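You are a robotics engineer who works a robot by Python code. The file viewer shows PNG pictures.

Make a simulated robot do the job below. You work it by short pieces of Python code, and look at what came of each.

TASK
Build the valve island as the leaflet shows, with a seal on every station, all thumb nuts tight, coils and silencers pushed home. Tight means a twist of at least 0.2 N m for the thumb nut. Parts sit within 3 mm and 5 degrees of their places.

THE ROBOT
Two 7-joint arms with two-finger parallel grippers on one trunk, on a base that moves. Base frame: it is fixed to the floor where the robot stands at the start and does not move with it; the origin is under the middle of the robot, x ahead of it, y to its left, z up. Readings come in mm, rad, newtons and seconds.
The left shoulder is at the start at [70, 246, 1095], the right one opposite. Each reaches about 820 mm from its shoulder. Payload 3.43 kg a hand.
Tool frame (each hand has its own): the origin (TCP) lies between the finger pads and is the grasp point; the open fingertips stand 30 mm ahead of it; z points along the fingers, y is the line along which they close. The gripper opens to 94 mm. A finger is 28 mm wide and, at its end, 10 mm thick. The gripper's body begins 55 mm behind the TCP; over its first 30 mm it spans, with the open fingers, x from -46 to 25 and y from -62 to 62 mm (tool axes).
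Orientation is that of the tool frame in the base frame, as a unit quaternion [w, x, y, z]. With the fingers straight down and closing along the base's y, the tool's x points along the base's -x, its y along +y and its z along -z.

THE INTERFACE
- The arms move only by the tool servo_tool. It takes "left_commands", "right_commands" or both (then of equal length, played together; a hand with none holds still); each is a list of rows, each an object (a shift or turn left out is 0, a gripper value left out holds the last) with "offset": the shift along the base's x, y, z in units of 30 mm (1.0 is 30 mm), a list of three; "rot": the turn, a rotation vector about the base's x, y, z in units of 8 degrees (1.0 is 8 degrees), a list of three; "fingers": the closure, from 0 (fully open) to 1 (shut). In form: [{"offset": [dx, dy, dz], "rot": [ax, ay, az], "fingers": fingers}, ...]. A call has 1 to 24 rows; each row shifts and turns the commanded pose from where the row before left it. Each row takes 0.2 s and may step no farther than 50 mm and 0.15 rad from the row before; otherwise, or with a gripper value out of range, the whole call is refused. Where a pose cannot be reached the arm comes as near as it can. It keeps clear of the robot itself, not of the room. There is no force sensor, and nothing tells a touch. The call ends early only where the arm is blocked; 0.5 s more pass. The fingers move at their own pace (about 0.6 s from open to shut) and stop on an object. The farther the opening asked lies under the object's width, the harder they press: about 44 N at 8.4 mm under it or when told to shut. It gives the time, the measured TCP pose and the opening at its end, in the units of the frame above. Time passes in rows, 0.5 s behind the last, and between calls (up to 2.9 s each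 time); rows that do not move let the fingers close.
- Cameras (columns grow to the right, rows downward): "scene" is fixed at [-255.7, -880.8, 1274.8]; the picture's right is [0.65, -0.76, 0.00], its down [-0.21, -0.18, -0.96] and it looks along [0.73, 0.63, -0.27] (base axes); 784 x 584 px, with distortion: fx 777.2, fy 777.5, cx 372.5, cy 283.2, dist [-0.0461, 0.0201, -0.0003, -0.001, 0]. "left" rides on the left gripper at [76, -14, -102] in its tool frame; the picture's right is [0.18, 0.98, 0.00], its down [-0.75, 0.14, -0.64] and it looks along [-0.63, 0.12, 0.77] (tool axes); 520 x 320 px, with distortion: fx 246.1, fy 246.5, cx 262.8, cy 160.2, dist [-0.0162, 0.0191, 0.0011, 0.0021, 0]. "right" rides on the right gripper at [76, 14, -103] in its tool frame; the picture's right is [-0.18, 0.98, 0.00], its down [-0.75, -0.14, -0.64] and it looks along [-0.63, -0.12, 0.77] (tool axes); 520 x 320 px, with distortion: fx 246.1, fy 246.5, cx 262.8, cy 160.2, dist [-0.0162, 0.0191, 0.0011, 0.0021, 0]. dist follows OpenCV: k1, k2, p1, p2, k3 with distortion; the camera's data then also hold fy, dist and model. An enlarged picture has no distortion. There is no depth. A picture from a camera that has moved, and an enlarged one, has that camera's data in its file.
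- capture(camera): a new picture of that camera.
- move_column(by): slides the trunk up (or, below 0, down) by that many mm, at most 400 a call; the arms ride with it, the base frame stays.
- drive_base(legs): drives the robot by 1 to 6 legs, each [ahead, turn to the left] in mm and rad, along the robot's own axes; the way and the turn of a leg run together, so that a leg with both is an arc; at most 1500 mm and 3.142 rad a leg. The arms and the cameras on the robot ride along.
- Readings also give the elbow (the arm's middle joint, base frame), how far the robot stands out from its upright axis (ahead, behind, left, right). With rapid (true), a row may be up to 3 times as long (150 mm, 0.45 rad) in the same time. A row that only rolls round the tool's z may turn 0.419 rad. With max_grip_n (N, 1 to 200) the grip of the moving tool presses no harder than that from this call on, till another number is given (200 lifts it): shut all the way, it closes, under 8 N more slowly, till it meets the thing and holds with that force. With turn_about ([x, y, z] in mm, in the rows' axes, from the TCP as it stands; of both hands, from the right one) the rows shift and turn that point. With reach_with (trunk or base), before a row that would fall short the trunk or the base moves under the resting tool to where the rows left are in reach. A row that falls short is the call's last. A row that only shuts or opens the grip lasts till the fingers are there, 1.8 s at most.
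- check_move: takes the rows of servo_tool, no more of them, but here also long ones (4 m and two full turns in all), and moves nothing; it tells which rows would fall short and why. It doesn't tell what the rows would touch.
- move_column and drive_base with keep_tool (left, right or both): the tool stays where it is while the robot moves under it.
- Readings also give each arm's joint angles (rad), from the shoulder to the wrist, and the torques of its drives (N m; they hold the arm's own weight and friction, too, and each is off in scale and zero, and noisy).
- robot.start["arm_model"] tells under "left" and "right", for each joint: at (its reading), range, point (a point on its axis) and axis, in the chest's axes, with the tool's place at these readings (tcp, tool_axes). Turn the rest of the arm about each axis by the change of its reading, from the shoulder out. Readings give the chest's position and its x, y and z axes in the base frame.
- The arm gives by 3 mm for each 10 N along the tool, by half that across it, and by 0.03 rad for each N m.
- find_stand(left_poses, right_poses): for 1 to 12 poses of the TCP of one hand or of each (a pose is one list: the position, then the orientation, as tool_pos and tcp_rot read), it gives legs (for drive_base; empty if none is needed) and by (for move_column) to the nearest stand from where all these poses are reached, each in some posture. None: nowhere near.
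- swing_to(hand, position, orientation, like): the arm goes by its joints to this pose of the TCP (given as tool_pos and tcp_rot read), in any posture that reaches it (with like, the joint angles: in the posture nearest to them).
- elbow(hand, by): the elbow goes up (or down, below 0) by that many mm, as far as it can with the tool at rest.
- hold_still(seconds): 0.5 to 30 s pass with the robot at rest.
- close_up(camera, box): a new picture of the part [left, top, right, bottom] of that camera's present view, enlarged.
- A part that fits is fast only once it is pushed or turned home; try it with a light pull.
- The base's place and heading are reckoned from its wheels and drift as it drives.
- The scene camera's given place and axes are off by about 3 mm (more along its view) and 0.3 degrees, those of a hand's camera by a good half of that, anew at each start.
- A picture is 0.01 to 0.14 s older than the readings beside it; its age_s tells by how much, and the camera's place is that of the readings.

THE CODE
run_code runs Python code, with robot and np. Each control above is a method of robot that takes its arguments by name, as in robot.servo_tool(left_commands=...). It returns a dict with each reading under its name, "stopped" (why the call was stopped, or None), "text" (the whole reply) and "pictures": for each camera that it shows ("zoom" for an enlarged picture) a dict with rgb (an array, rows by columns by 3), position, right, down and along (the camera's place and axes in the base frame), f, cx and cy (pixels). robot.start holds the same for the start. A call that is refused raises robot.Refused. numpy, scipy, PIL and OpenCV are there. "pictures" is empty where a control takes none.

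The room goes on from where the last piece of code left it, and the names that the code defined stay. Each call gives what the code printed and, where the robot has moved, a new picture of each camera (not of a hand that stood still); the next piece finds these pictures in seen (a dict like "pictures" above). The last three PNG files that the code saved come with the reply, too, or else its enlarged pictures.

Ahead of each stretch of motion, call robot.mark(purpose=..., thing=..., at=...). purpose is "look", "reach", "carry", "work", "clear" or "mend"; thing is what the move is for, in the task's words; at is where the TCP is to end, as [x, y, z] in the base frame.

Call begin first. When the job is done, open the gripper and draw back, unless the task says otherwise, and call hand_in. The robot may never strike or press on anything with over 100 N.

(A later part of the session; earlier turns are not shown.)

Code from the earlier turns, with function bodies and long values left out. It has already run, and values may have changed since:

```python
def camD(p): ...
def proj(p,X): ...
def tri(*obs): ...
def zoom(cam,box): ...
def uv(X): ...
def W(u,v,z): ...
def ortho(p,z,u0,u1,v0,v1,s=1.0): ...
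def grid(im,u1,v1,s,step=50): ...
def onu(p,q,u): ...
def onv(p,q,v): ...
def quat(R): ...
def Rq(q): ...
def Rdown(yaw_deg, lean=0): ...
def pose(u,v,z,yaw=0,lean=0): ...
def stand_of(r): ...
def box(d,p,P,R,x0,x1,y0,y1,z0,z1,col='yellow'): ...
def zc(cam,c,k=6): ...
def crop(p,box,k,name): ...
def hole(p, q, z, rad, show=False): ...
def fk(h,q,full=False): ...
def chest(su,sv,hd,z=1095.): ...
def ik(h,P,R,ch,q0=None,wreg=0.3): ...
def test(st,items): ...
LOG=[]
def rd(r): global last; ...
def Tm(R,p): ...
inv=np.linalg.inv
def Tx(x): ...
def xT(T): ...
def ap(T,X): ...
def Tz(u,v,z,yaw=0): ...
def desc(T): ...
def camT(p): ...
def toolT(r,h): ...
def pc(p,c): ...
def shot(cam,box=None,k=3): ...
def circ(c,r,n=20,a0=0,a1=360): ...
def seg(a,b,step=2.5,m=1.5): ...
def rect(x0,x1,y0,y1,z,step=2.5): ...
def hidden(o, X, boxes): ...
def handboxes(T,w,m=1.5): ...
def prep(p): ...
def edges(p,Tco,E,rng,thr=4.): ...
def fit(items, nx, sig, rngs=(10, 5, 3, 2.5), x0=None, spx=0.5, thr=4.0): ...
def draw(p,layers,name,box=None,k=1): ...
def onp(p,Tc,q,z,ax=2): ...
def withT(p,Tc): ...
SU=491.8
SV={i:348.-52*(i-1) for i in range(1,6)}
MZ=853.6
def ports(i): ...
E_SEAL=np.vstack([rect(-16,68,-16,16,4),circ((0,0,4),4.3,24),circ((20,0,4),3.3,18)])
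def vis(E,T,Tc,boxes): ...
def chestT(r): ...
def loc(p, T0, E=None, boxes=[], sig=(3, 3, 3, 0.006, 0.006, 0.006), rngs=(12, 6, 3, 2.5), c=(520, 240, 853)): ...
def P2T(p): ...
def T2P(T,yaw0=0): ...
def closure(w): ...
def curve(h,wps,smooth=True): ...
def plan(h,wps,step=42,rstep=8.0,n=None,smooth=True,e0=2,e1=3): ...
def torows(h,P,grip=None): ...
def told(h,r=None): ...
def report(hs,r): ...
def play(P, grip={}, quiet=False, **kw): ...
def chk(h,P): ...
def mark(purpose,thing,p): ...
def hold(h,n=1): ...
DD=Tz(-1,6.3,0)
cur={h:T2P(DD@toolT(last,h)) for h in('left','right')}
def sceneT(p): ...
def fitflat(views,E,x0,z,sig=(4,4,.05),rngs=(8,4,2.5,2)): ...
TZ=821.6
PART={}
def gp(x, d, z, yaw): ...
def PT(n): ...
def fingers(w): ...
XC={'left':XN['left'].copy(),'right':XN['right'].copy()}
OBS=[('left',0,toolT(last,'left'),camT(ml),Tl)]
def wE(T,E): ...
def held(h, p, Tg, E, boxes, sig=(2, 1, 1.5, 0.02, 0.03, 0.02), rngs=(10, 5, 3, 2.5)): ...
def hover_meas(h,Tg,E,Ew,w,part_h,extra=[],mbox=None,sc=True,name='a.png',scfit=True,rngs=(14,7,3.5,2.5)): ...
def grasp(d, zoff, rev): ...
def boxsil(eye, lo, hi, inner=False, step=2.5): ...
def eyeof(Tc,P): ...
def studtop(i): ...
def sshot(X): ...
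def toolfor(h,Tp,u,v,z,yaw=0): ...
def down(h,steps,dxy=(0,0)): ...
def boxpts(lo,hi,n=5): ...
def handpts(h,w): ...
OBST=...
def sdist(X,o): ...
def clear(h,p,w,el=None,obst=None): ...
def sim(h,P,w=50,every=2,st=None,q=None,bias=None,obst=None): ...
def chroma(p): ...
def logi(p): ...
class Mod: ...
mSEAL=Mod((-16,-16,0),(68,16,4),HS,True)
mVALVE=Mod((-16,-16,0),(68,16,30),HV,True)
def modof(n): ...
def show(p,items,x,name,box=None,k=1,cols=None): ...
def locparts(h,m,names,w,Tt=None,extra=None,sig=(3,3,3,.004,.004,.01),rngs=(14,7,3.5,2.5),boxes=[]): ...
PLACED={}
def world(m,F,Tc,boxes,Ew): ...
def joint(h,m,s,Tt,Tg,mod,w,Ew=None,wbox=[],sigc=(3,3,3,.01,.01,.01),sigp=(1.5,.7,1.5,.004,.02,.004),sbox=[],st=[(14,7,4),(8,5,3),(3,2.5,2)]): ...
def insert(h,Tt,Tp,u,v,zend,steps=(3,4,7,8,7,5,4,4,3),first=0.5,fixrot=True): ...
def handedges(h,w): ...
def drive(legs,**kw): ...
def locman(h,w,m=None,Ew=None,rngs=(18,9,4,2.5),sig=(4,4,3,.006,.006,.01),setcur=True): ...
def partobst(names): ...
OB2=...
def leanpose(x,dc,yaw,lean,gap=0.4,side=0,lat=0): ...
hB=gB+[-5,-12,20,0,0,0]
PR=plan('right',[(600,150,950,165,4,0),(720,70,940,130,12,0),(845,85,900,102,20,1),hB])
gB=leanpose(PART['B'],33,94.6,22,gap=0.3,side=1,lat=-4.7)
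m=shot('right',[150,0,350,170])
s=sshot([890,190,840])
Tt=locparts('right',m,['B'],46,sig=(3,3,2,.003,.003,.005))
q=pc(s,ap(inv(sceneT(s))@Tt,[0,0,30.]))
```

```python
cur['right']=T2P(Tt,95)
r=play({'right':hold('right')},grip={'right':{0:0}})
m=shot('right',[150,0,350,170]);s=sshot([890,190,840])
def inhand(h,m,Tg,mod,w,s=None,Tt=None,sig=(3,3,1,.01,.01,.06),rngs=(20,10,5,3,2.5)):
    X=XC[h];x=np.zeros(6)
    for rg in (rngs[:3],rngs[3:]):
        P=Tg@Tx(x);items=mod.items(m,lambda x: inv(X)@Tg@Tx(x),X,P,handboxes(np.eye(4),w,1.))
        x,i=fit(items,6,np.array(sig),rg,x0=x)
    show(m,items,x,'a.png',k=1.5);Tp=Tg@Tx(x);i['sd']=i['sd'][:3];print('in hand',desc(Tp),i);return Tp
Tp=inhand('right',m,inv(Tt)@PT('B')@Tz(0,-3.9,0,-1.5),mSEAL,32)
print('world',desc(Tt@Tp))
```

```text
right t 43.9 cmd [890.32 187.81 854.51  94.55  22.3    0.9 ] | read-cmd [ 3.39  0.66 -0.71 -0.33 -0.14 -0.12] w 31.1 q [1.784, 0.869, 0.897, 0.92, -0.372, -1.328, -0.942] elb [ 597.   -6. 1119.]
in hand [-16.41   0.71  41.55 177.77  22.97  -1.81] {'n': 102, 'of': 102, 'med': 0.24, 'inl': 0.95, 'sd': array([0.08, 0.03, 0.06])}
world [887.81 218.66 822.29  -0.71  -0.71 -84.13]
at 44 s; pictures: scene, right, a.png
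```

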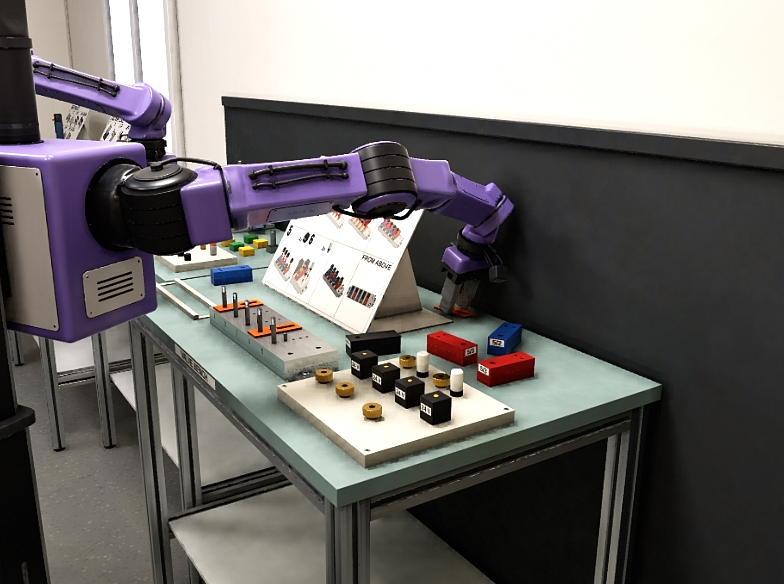

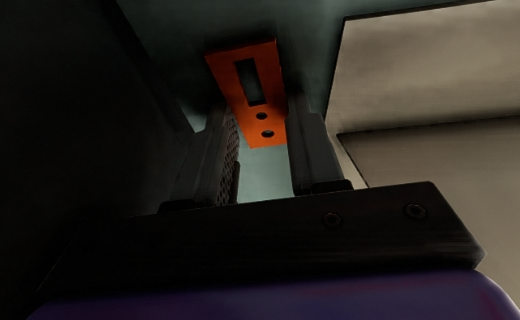

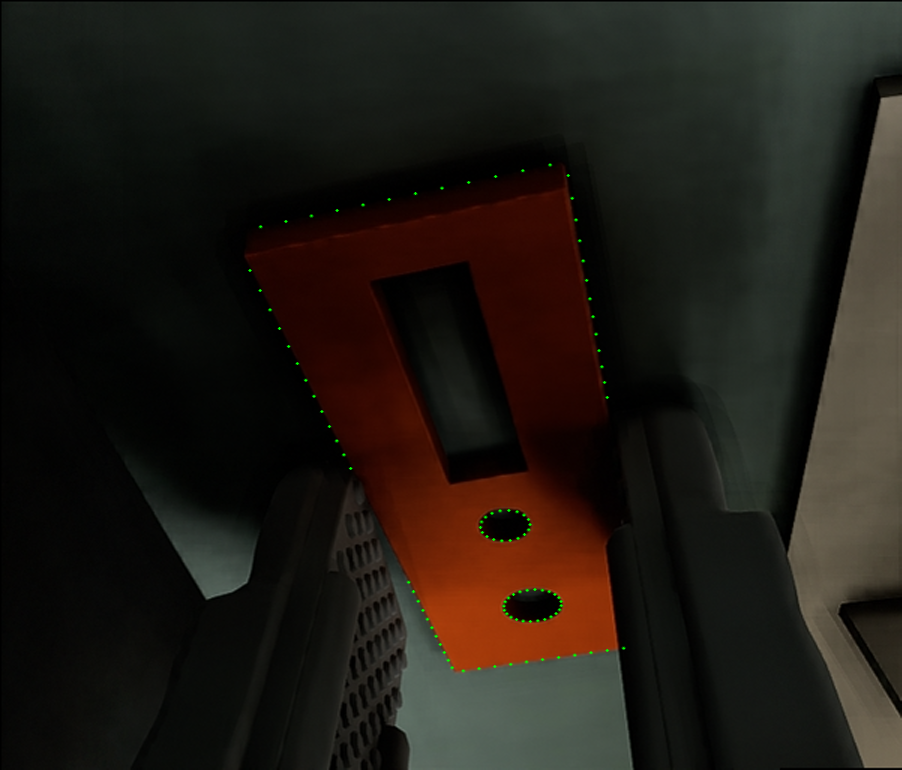

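```python
tgt=T2P(Tz(SU,SV[5],897.1+7)@inv(Tp),180);print(tgt)
c=cur['right']
PR=plan('right',[c+[-6,-14,22,0,0,0],(845,85,905,102,22,1),(720,50,945,130,22,1),(600,85,950,162,22,1),tgt]);print(len(PR))
q=sim('right',PR,32,1,obst=OB2);sim('right',[tgt-[0,0,50,0,0,0]],46,1,q=q,obst=OBST);chk('right',np.vstack([PR,tgt-[0,0,50,0,0,0]]))
```

```text
[523.14 138.95 935.93 178.98  23.02   1.65]
15
0 [886. 178. 872.  95.  22.   1.] [ 1.85  0.92  0.89  1.   -0.41 -1.35 -0.91] 0.0 elb [ 590.  -24. 1129.] [(14.0, 'wrist', 'wall'), (15.5, 'body', 'wall'), (16.1, 'fingers', 'foot'), (23.0, 'fore', 'wall')]
1 [874. 144. 889.  96.  22.   1.] [ 1.94  1.04  0.87  1.1  -0.45 -1.4  -0.9 ] 0.0 elb [ 576.  -57. 1136.] [(24.9, 'wrist', 'wall'), (26.6, 'body', 'wall'), (31.0, 'fingers', 'foot'), (33.9, 'fore', 'wall')]
2 [860. 107. 897.  99.  22.   1.] [ 2.01  1.15  0.86  1.17 -0.48 -1.47 -0.93] 0.0 elb [ 561.  -85. 1135.] [(35.2, 'wrist', 'wall'), (37.6, 'body', 'wall')]
3 [836.  79. 910. 104.  22.   1.] [ 2.1   1.27  0.86  1.28 -0.52 -1.58 -0.95] 0.0 elb [ 541. -115. 1130.] []
4 [801.  65. 924. 111.  22.   1.] [ 2.18  1.4   0.88  1.42 -0.55 -1.73 -0.93] 0.0 elb [ 519. -141. 1119.] []
5 [767.  56. 936. 119.  22.   1.] [ 2.24  1.51  0.92  1.55 -0.55 -1.88 -0.91] 0.0 elb [ 499. -160. 1104.] []
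6 [734.  51. 943. 127.  22.   1.] [ 2.27  1.61  0.96  1.67 -0.52 -2.03 -0.9 ] 0.0 elb [ 482. -173. 1089.] []
7 [703.  51. 946. 134.  22.   1.] [ 2.28  1.68  0.99  1.78 -0.48 -2.14 -0.89] 0.0 elb [ 469. -181. 1078.] [(37.7, 'fingers', 'tray')]
8 [674.  56. 948. 142.  22.   1.] [ 2.27  1.72  1.02  1.88 -0.44 -2.22 -0.89] 0.0 elb [ 461. -185. 1070.] []
9 [647.  66. 949. 150.  22.   1.] [ 2.27  1.74  1.03  1.98 -0.39 -2.28 -0.9 ] 0.0 elb [ 455. -188. 1066.] []
10 [618.  77. 950. 157.  22.   1.] [ 2.26  1.76  1.04  2.08 -0.36 -2.32 -0.91] 0.0 elb [ 452. -189. 1064.] []
11 [587.  92. 949. 165.  22.   1.] [ 2.25  1.76  1.05  2.19 -0.33 -2.34 -0.93] 0.0 elb [ 451. -190. 1063.] []
12 [554. 114. 944. 173.  22.   1.] [ 2.25  1.73  1.02  2.3  -0.36 -2.27 -0.98] 0.0 elb [ 458. -187. 1068.] []
13 [533. 130. 939. 177.  23.   2.] [ 2.24  1.68  0.99  2.35 -0.39 -2.19 -1.02] 0.0 elb [ 467. -182. 1076.] [(22.2, 'fingers', 'studs')]
14 [523. 139. 936. 179.  23.   2.] [ 2.24  1.65  0.98  2.38 -0.41 -2.15 -1.05] 0.0 elb [ 473. -179. 1081.] [(16.3, 'fingers', 'studs')]
0 [523. 139. 886. 179.  23.   2.] [ 2.16  1.65  0.87  2.38 -0.64 -1.97 -1.19] 0.0 elb [ 472. -179. 1077.] []
right 16 every row is in reach
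at 44 s; pictures: scene
```

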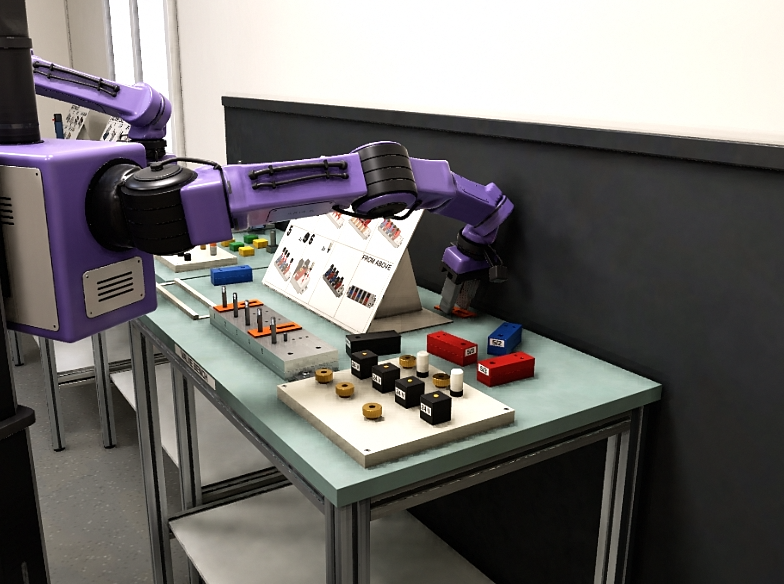

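```python
mark('carry','seal',tgt);r=play({'right':PR})
m=shot('right');s=sshot([SU+20,SV[5],895])
Tt,Tp=joint('right',m,s,P2T(cur['right']),Tp,mSEAL,32,sigp=(1.5,1,1.5,.02,.03,.02),st=[(20,10,5),(8,5,3),(3,2.5,2)])
```

```text
right t 47.5 cmd [523.14 138.95 935.93 178.98  23.02   1.65] | read-cmd [ 4.7   2.92 -1.93 -0.14 -0.33 -0.11] w 31.1 q [2.278, 1.649, 0.948, 2.368, -0.405, -2.154, -1.042] elb [ 475. -179. 1079.]
tool [525.62 139.01 934.91 179.21  22.74   1.78] d [ 2.48  0.06 -1.01  0.23 -0.28  0.12]
in hand [-16.64   0.65  41.71 176.32  22.48  -2.12] {'n': 349, 'of': 384, 'med': 0.28, 'inl': 0.85, 'sd': array([0.05, 0.04, 0.06, 0.05, 0.03, 0.05])}
PART [494.16 140.09 902.88  -1.21   0.21   0.49]
at 47 s; pictures: scene, right, a.png, b.png
```

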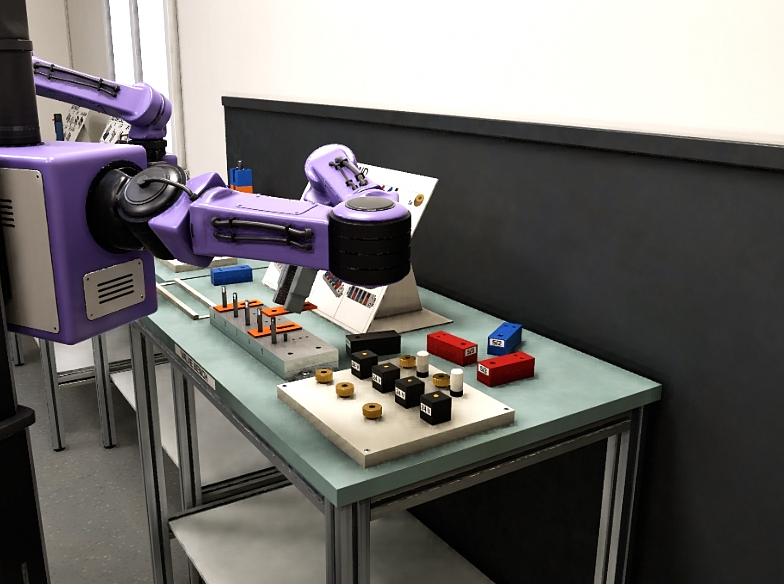

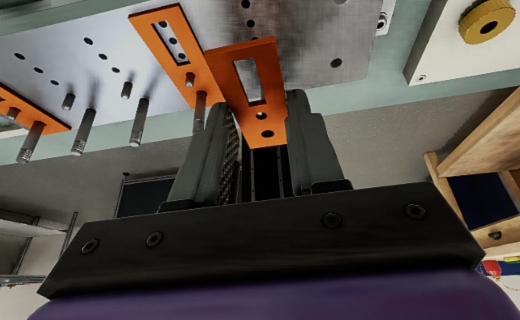

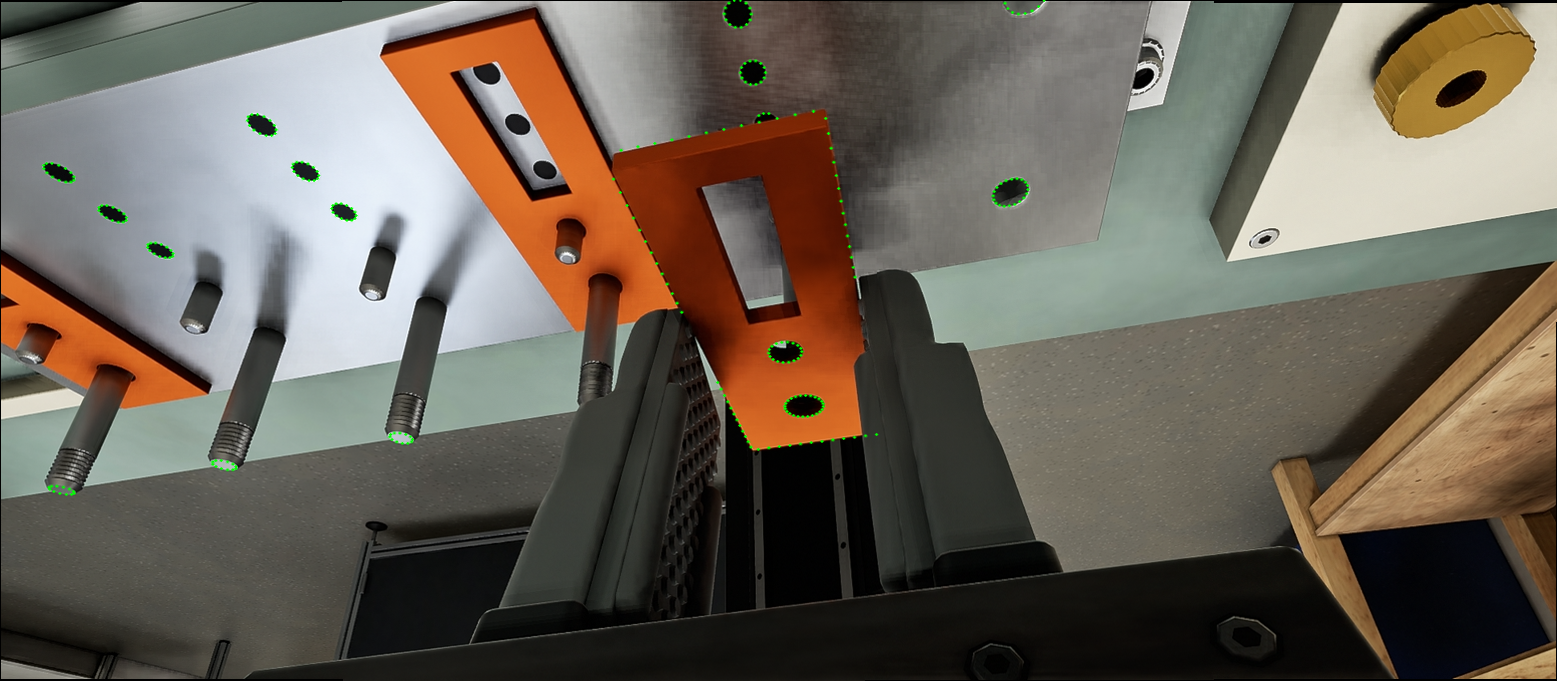

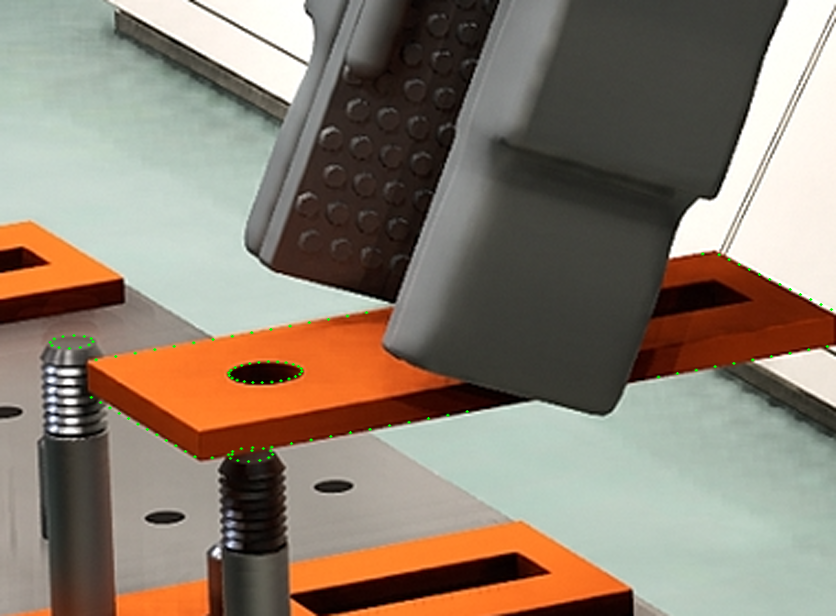

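```python
OBS.append(('right',1,toolT(last,'right'),camT(m),Tt@XC['right']))
cur['right']=T2P(Tt,180)
Pw=Tz(SU,SV[5],898.)@Tx(np.r_[0,0,0,np.radians(-1.0),0,0])
t1=T2P(Pw@inv(Tp),180)
mark('carry','seal',t1-[0,0,44,0,0,0])
r=play({'right':np.array([t1+[0,0,1.5,0,0,0],t1])})
m=shot('right');s=sshot([SU+20,SV[5],895])
Tt,Tp=joint('right',m,s,P2T(cur['right']),Tp,mSEAL,32,sigp=(.5,.5,.5,.005,.01,.01))
```

```text
right t 48.4 cmd [523.13 138.53 930.14 178.81  22.54   2.02] | read-cmd [ 1.38  0.93 -1.44 -0.54  0.2  -0.36] w 31.1 q [2.271, 1.667, 0.941, 2.382, -0.426, -2.147, -1.042] elb [ 470. -178. 1072.]
tool [522.65 137.64 930.42 178.74  22.7    1.76] d [-0.48 -0.89  0.28 -0.07  0.15 -0.25]
in hand [-16.77   0.65  41.89 176.39  22.41  -1.93] {'n': 345, 'of': 383, 'med': 0.35, 'inl': 0.84, 'sd': array([0.05, 0.03, 0.06, 0.05, 0.03, 0.05])}
PART [491.03 138.97 898.24  -1.24   0.24  -0.15]
at 48 s; pictures: scene, right, a.png, b.png
```

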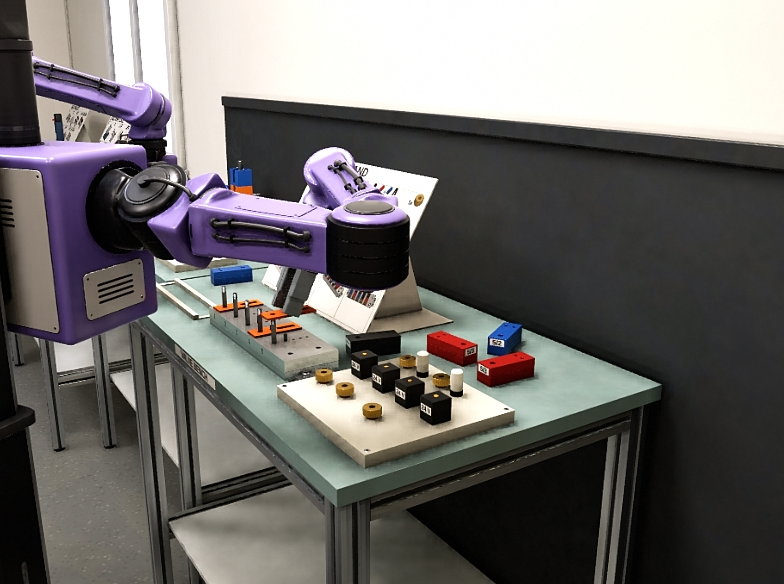

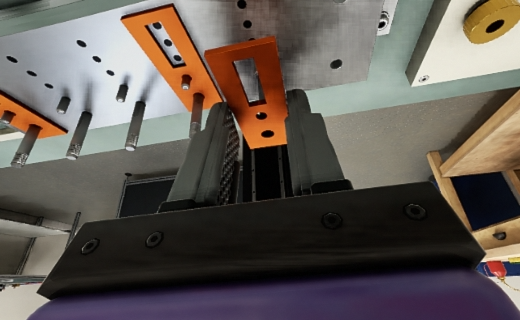

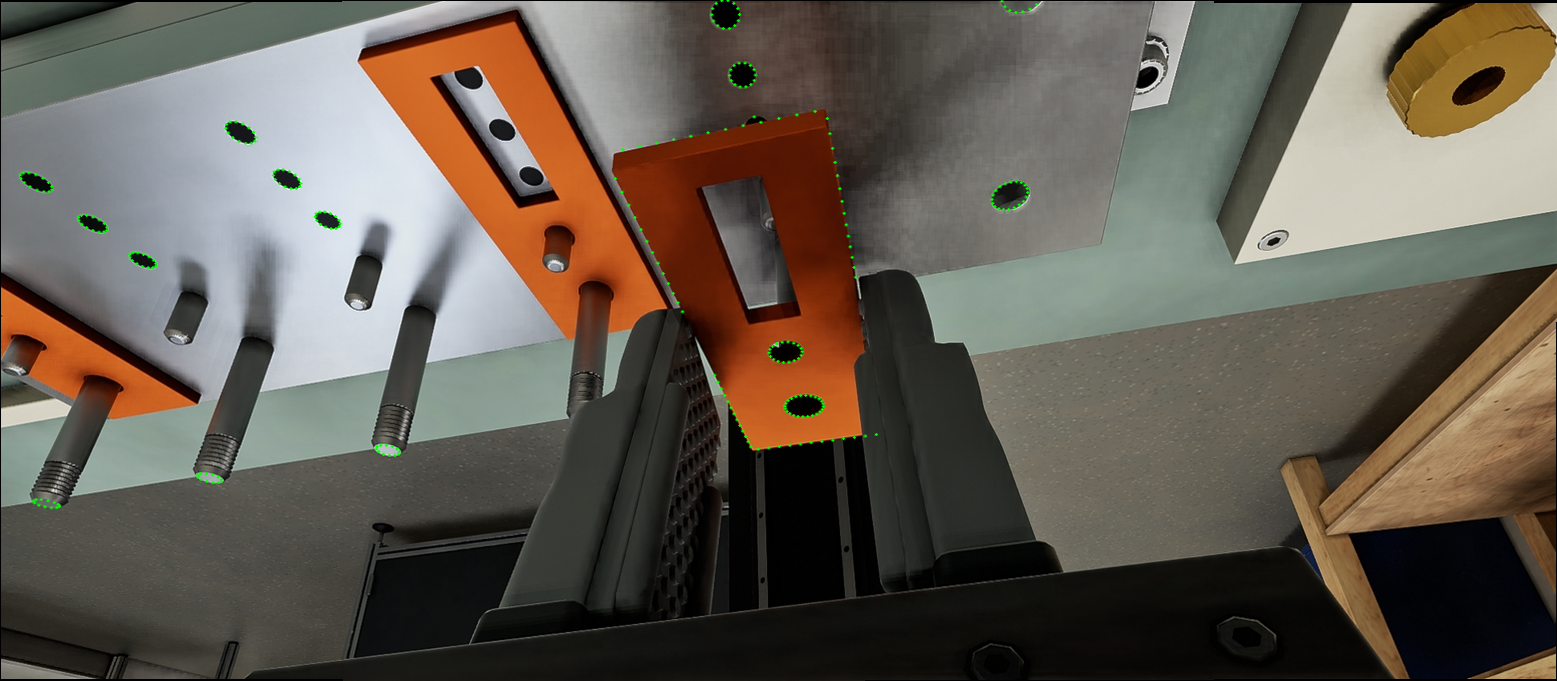

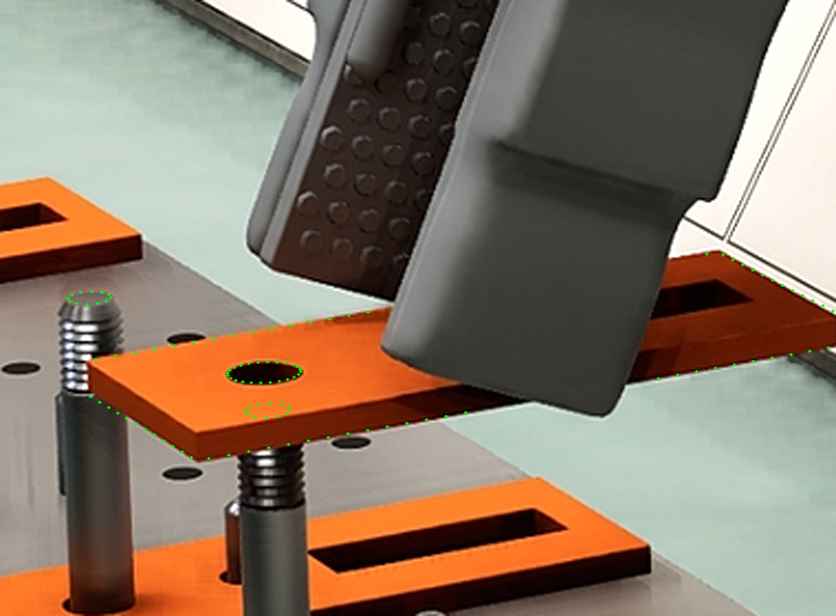

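```python
r=play({'right':down('right',[0.7,2,3,5,7,7,4.5],(0.7,0.95))})
m=shot('right');s=sshot([SU+20,SV[5],870])
Tt,Tp=joint('right',m,s,P2T(cur['right']),Tp,mSEAL,32,sigp=(.5,.5,1,.005,.04,.02))
```

```text
right t 50.2 cmd [523.83 139.48 900.94 178.81  22.54   2.02] | read-cmd [ 1.85  0.24 -0.24 -0.23 -0.11 -0.01] w 31.1 q [2.238, 1.677, 0.873, 2.382, -0.565, -2.046, -1.134] elb [ 473. -177. 1073.]
tool [523.23 137.95 901.47 178.89  22.48   2.25] d [-0.6  -1.54  0.53  0.08 -0.06  0.23]
in hand [-16.7    0.73  41.8  175.91  22.41  -2.06] {'n': 287, 'of': 322, 'med': 0.35, 'inl': 0.81, 'sd': array([0.04, 0.03, 0.05, 0.05, 0.04, 0.05])}
PART [491.84 139.46 869.24  -1.23   0.01  -0.07]
at 50 s; pictures: scene, right, a.png, b.png
```

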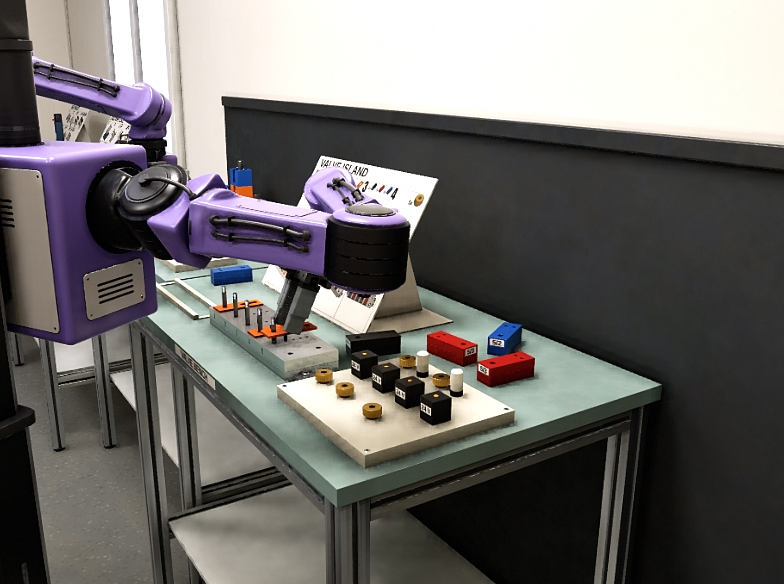

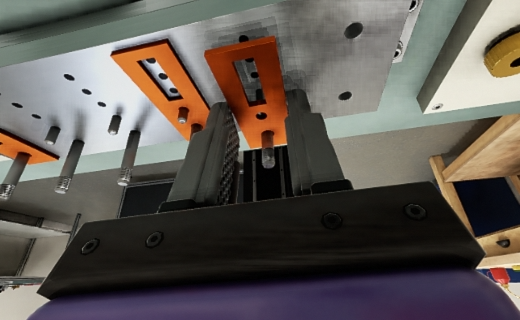

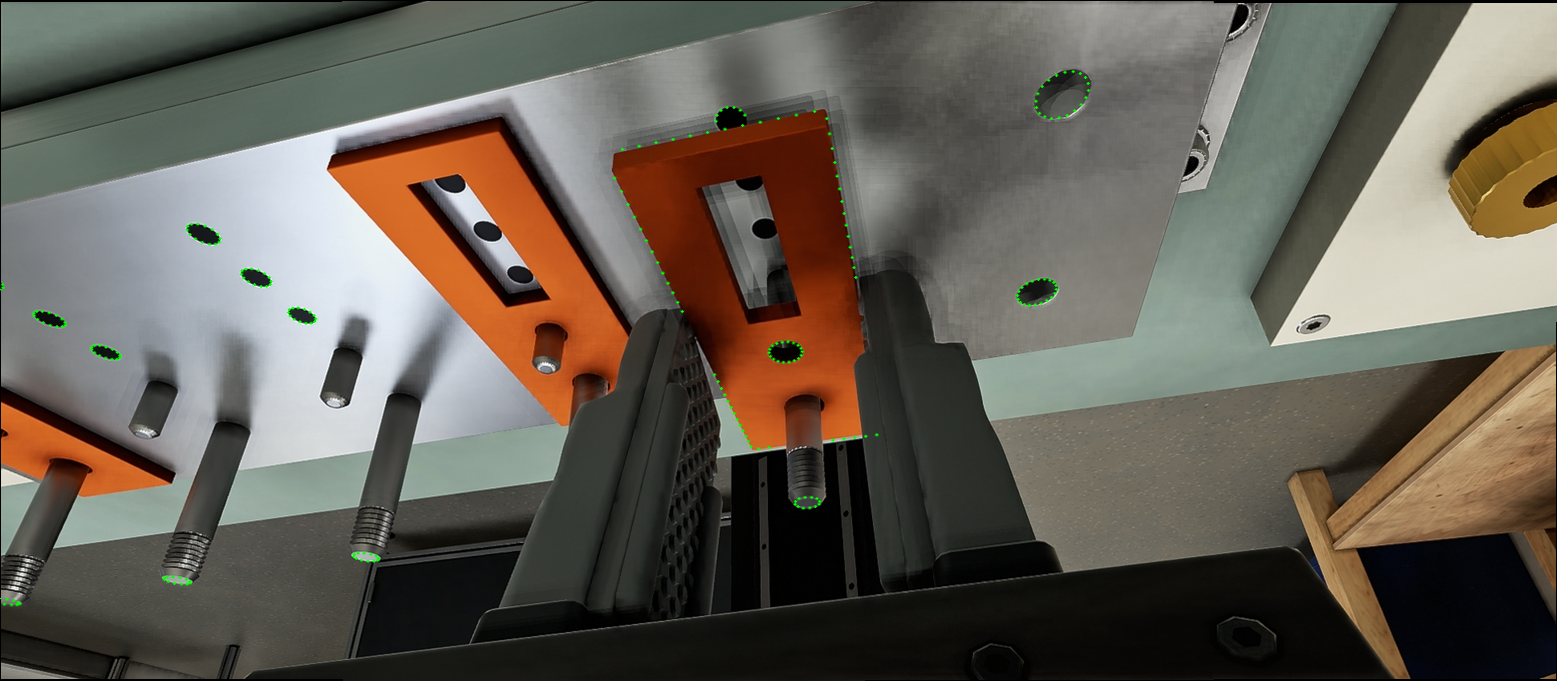

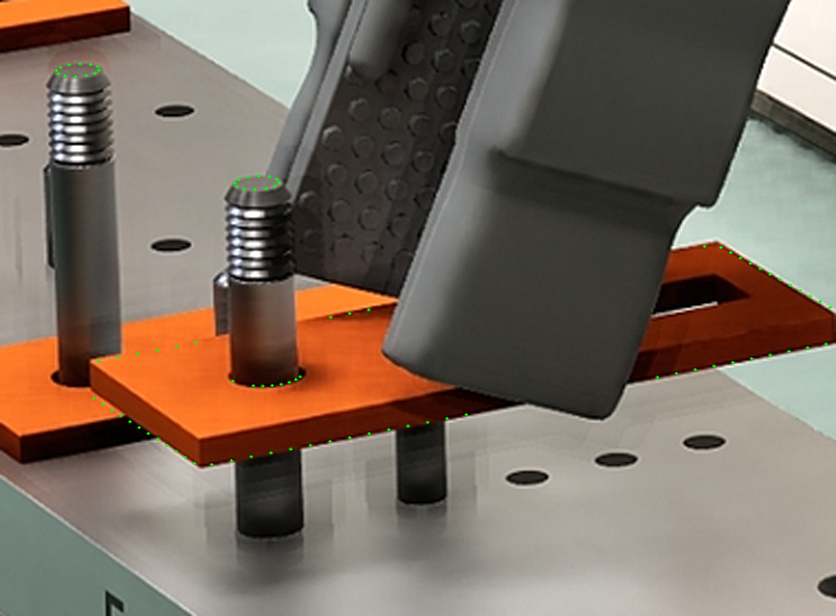

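```python
r=play({'right':down('right',[2,3,4,3.5,2.2],(0,0.3))})
m=shot('right');s=sshot([SU+20,SV[5],865])
Tt,Tp=joint('right',m,s,P2T(cur['right']),Tp,mSEAL,32,sigp=(.5,.5,1,.005,.04,.02))
```

```text
right t 51.4 cmd [523.83 139.78 886.24 178.81  22.54   2.02] | read-cmd [ 1.82  0.04 -0.04 -0.35  0.15  0.05] w 31.1 q [2.22, 1.67, 0.836, 2.379, -0.63, -1.991, -1.176] elb [ 470. -181. 1070.]
tool [522.76 138.32 886.72 178.87  22.52   2.19] d [-1.07 -1.46  0.48  0.07 -0.02  0.17]
in hand [-16.94   0.79  41.49 176.53  22.16  -1.95] {'n': 257, 'of': 295, 'med': 0.32, 'inl': 0.83, 'sd': array([0.04, 0.04, 0.05, 0.05, 0.05, 0.06])}
PART [491.25 139.74 854.88  -0.7    0.3   -0.15]
at 51 s; pictures: scene, right, a.png, b.png
```

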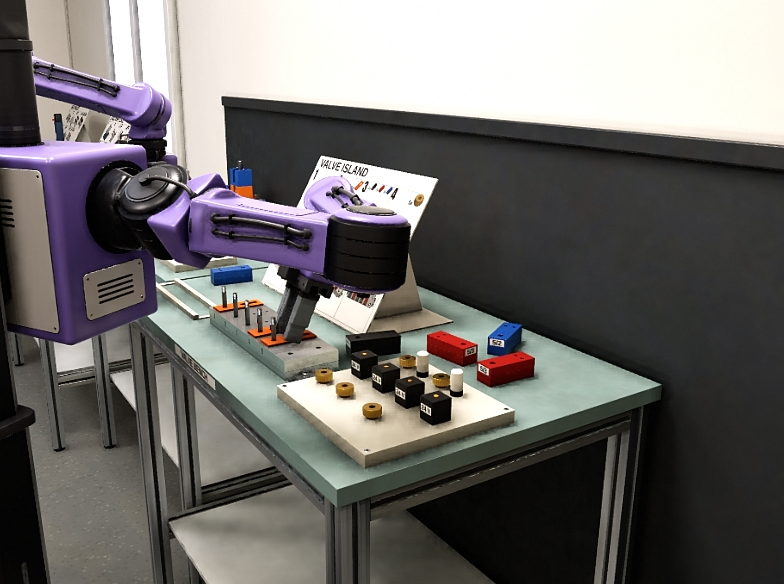

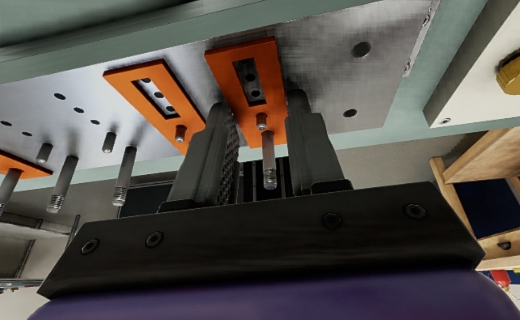

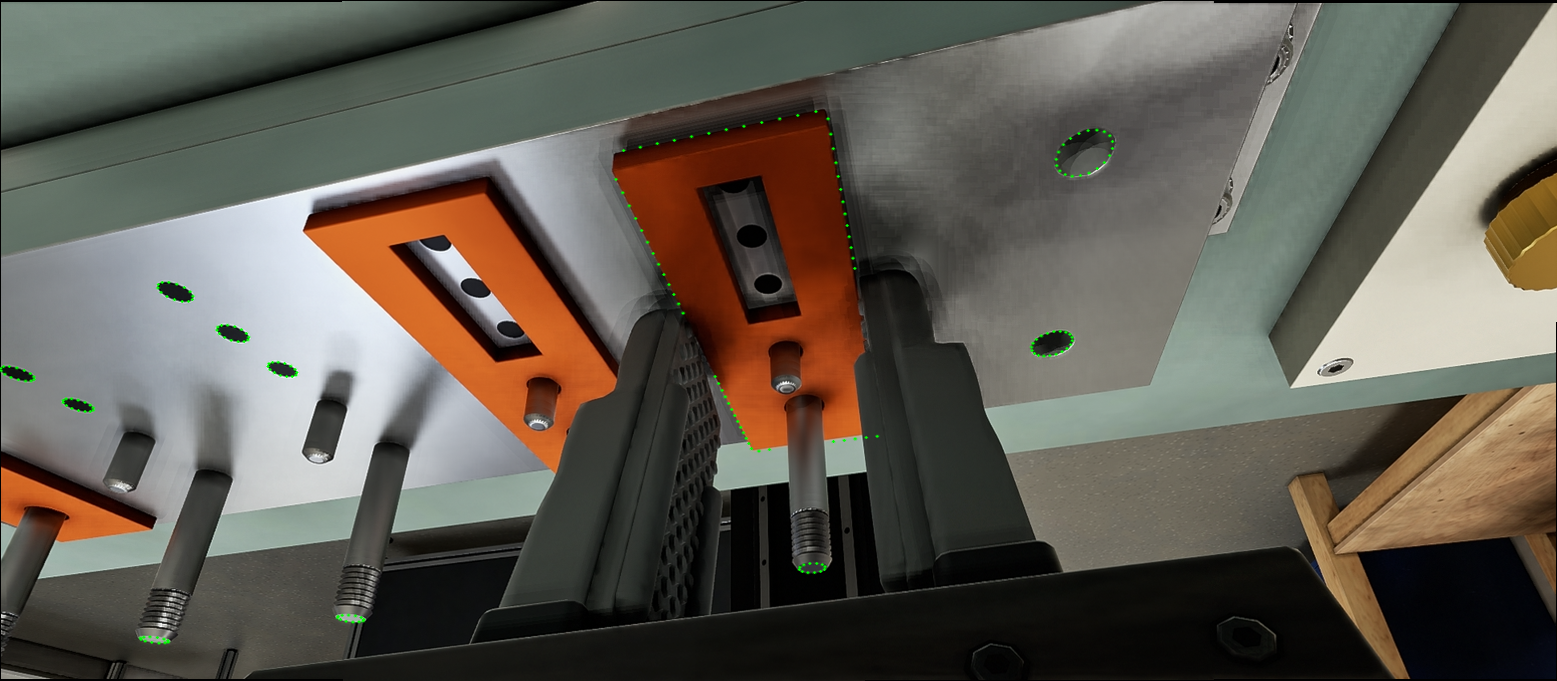

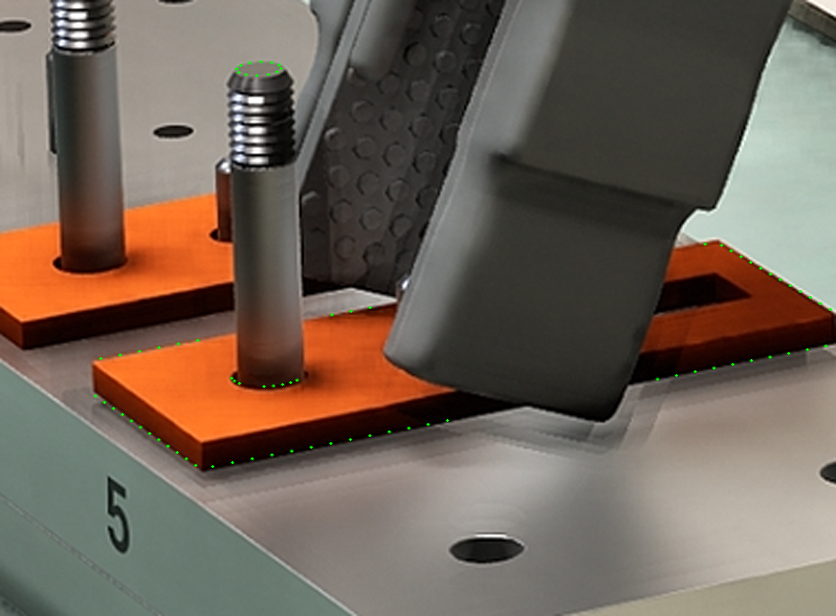

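```python
OBS.append(('right',1,toolT(last,'right'),camT(m),Tt@XC['right']))
cur['right']=T2P(Tt,180);c=cur['right'].copy()
VG=11.   # fingertips above the valve's foot
gV=gp(PART['blueR'],20,TZ+30+VG,PART['blueR'][2]);hV=gV+[0,0,32,0,0,0];print(gV)
PR=plan('right',[c+[8,0,35,0,0,0],(570,95,950,160,17,1),(720,20,945,90,6,0),hV+[-6,0,14,4,0,0],hV],rstep=8.3);print(len(PR))
q=sim('right',PR,48,2,obst=OB2);chk('right',PR)
```

```text
[837.73  -6.32 862.6   30.78   0.     0.  ]
21
0 [526. 138. 907. 179.  23.   2.] [ 2.25  1.68  0.89  2.39 -0.53 -2.07 -1.12] 0.0 elb [ 470. -180. 1069.] [(4.7, 'fingers', 'studs'), (18.7, 'fingers', 'man')]
2 [557. 109. 947. 167.  19.   1.] [ 2.29  1.79  1.03  2.34 -0.37 -2.31 -0.86] 0.0 elb [ 448. -190. 1053.] []
4 [588.  82. 950. 151.  15.   1.] [ 2.3   1.88  1.08  2.28 -0.43 -2.36 -0.68] 0.0 elb [ 430. -196. 1038.] []
6 [623.  61. 949. 135.  12.   0.] [ 2.32  1.9   1.08  2.2  -0.52 -2.35 -0.54] 0.0 elb [ 427. -197. 1032.] []
8 [657.  44. 948. 119.  10.   0.] [ 2.34  1.88  1.06  2.11 -0.62 -2.31 -0.38] 0.0 elb [ 431. -195. 1034.] [(37.4, 'fingers', 'tray')]
10 [692.  30. 947. 103.   8.   0.] [ 2.36  1.84  1.03  2.   -0.72 -2.24 -0.22] 0.0 elb [ 442. -192. 1042.] [(36.0, 'fingers', 'tray')]
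12 [726.  18. 945.  87.   6.   0.] [ 2.37  1.76  0.99  1.89 -0.81 -2.17 -0.05] 0.0 elb [ 456. -187. 1056.] [(34.9, 'fingers', 'tray')]
14 [760.   8. 940.  71.   3.   0.] [ 2.35  1.66  0.95  1.75 -0.87 -2.08  0.11] 0.0 elb [ 475. -177. 1076.] []
16 [794.  -1. 930.  55.   1.   0.] [ 2.31  1.54  0.9   1.59 -0.89 -1.98  0.27] 0.0 elb [ 496. -163. 1098.] []
18 [825.  -6. 914.  39.   0.   0.] [ 2.23  1.41  0.86  1.42 -0.88 -1.85  0.41] 0.0 elb [ 518. -142. 1115.] [(32.4, 'fingers', 'blueR')]
20 [838.  -6. 895.  31.   0.   0.] [ 2.16  1.36  0.84  1.35 -0.88 -1.75  0.48] 0.0 elb [ 528. -132. 1119.] [(15.3, 'fingers', 'blueR')]
right 21 every row is in reach
at 51 s; pictures: scene
```

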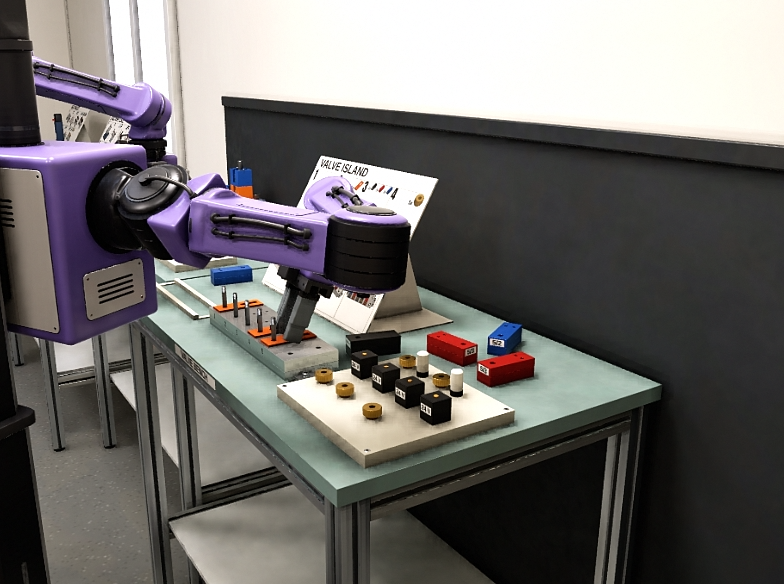

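```python
mark('clear','seal',c+[8,0,35,0,0,0])
r=play({'right':hold('right')},grip={'right':{0:46}},quiet=True)
PLACED['s5']=(mSEAL,Tz(SU,SV[5],MZ))
mark('reach','blue valve',gV)
r=play({'right':PR},grip={'right':{6:52}})
m=shot('right');Tt=locparts('right',m,['blueR'],52)
```

```text
right t 56.8 cmd [837.73  -6.32 894.6   30.78   0.     0.  ] | read-cmd [ 1.97  0.46 -1.1  -0.48 -0.33 -0.15] w 52.2 q [2.033, 1.358, 0.976, 1.323, -0.897, -1.761, 0.482] elb [ 529. -131. 1118.]
tool [837.01  -6.47 894.23  30.69  -0.23  -0.06] d [-0.73 -0.14 -0.37 -0.09 -0.23 -0.06] {'n': 170, 'of': 170, 'med': 0.41, 'inl': 0.79, 'sd': array([0.08, 0.09, 0.07])}
at 57 s; pictures: scene, right, a.png
```

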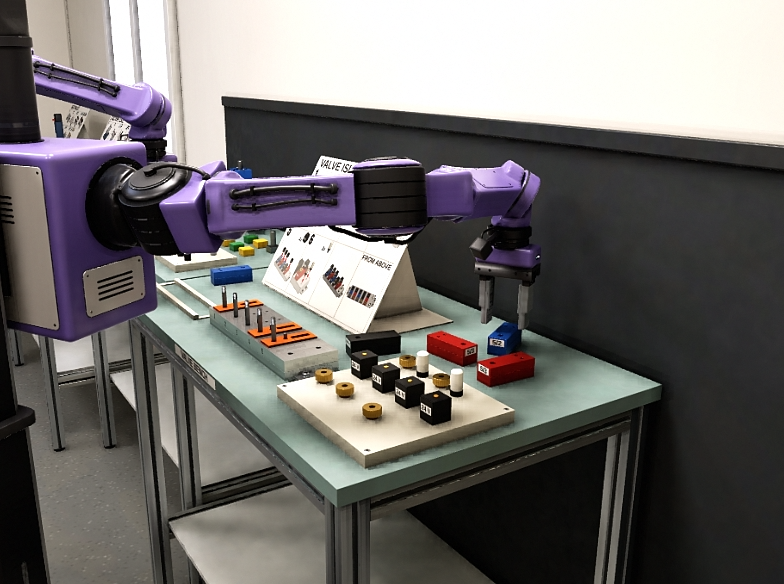

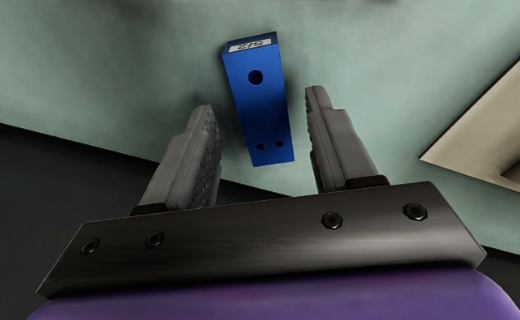

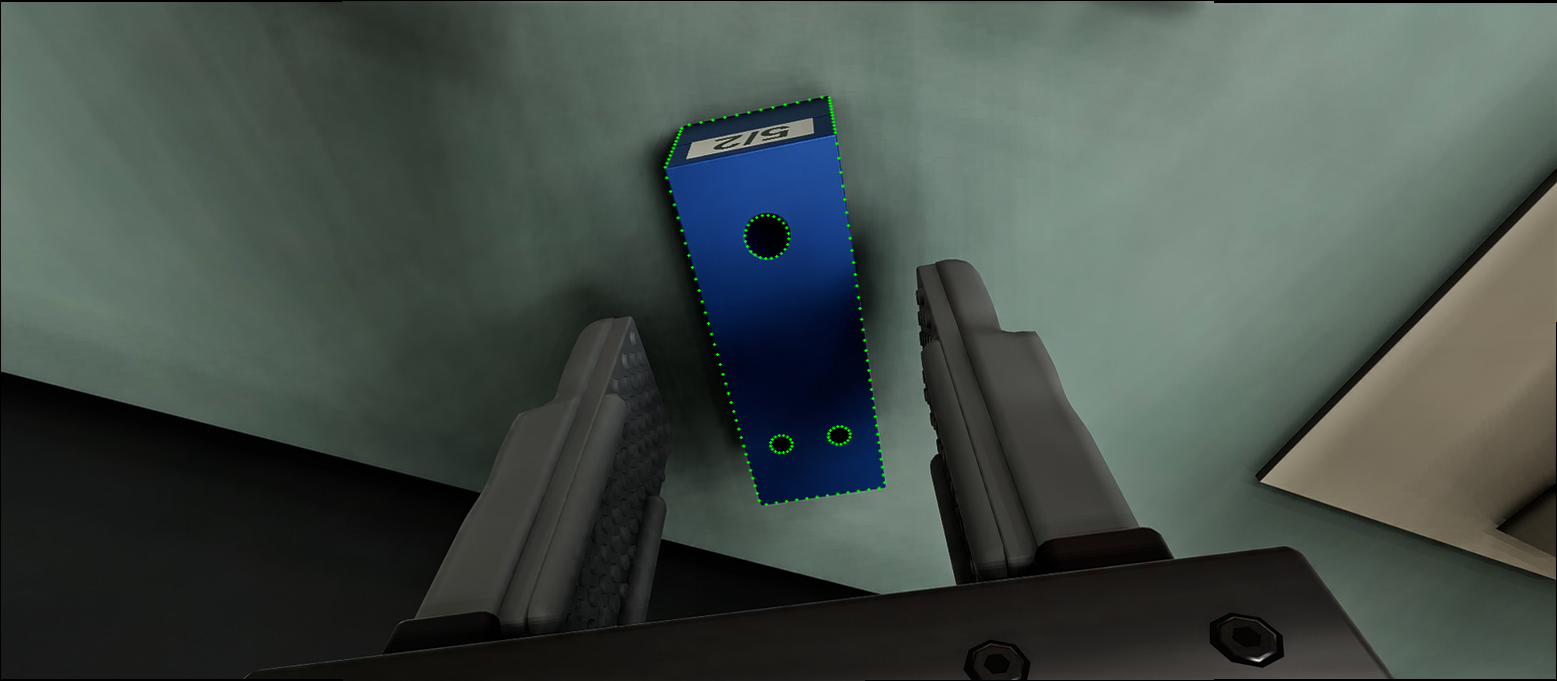

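```python
cur['right']=T2P(Tt,30)
r=play({'right':np.array([gV+[0,0,21,0,0,0],gV+[0,0,8,0,0,0],gV])},quiet=True)
r=play({'right':hold('right')},grip={'right':{0:0}})
if 29<r['right_grip_width']<34 and not r['stopped']:
    Cc=DD@chestT(last);tp=ap(Cc,[400,-200,0.]);print(tp)
    tgt=np.array([tp[0],tp[1]-40,1000,30.7,0,0])
    PR=plan('right',[gV+[-2,0,40,0,0,0],(730,20,985,30.7),tgt]);sim('right',PR,32,3,obst=OB2)
    chk('right',PR)
```

```text
right t 58.5 cmd [837.73  -6.32 862.6   30.78   0.     0.  ] | read-cmd [ 2.64  1.3  -0.6  -0.48  0.22  0.14] w 31.8 q [1.977, 1.346, 0.946, 1.316, -0.934, -1.639, 0.424] elb [ 535. -125. 1113.]
[ 576.99  274.49 1093.84]
0 [837.  -6. 882.  31.   0.   0.] [ 2.02  1.37  0.96  1.34 -0.92 -1.72  0.46] 0.0 elb [ 529. -132. 1115.] [(0.7, 'fingers', 'blueR')]
3 [770.   7. 969.  31.   0.   0.] [ 2.23  1.57  1.1   1.68 -0.79 -2.18  0.87] 0.0 elb [ 490. -168. 1100.] []
6 [672.  64. 993.  31.   0.   0.] [ 2.26  1.68  1.19  2.09 -0.58 -2.39  1.33] 0.0 elb [ 467. -182. 1082.] []
9 [608. 162. 999.  31.   0.   0.] [ 2.25  1.46  1.19  2.26 -0.56 -2.18  1.58] 0.0 elb [ 508. -151. 1123.] []
12 [ 577.  234. 1000.   31.    0.    0.] [ 2.19  1.19  1.23  2.25 -0.59 -1.99  1.68] 0.0 elb [ 546.  -99. 1163.] []
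right 13 every row is in reach
at 59 s; pictures: scene, right
```

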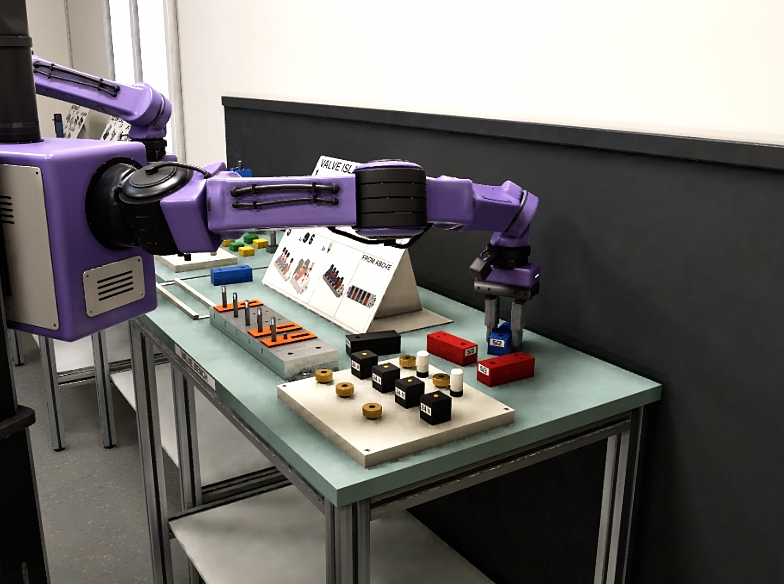

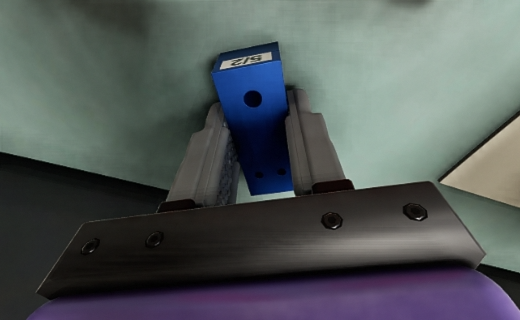

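```python
mark('carry','blue valve',tgt);r=play({'right':PR})
del OB2['blueR']
m=shot('right',[150,0,350,200]);TpR=inhand('right',m,grasp(20,41,False),mVALVE,32,sig=(2,1,1,.004,.02,.004))
mark('reach','seals at the back left',[805,635,852])
hd=np.degrees(np.arctan2(*(DD@chestT(last))[[1,0],0]));print(hd)
r=drive([[0,float(np.radians(-86-hd))]])
```

```text
right t 61.6 cmd [ 576.99  234.49 1000.     30.7     0.      0.  ] | read-cmd [ 0.66  2.22  0.8  -0.41  0.2   0.25] w 31.8 q [2.3, 1.173, 1.117, 2.248, -0.6, -1.93, 1.644] elb [ 543.  -96. 1176.]
in hand [  20.8    -0.32   41.34 -179.82   -0.22  179.92] {'n': 132, 'of': 133, 'med': 0.37, 'inl': 0.73, 'sd': array([0.04, 0.04, 0.07])}
30.67044510771371
base [ 130.89  242.25 1093.8    -0.01    0.02  -81.6 ] None
left t 66.9 cmd [ 284.52 -142.32 1010.   -193.31   -0.      0.  ] | read-cmd [-1.46  0.27 -2.7  -0.35 -0.19  0.17] w 48.4 q [2.424, 0.574, 1.005, 2.032, -0.497, -1.529, -0.351] elb [ 544.   51. 1279.]
right t 66.9 cmd [ -45.62 -167.31 1000.    -81.57   -0.      0.  ] | read-cmd [ 0.98 -2.13  0.9  -0.29  0.16 -0.01] w 31.8 q [2.3, 1.173, 1.115, 2.246, -0.599, -1.929, 1.642] elb [-343.   -8. 1178.]
at 67 s; pictures: scene, right, left, a.png
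```

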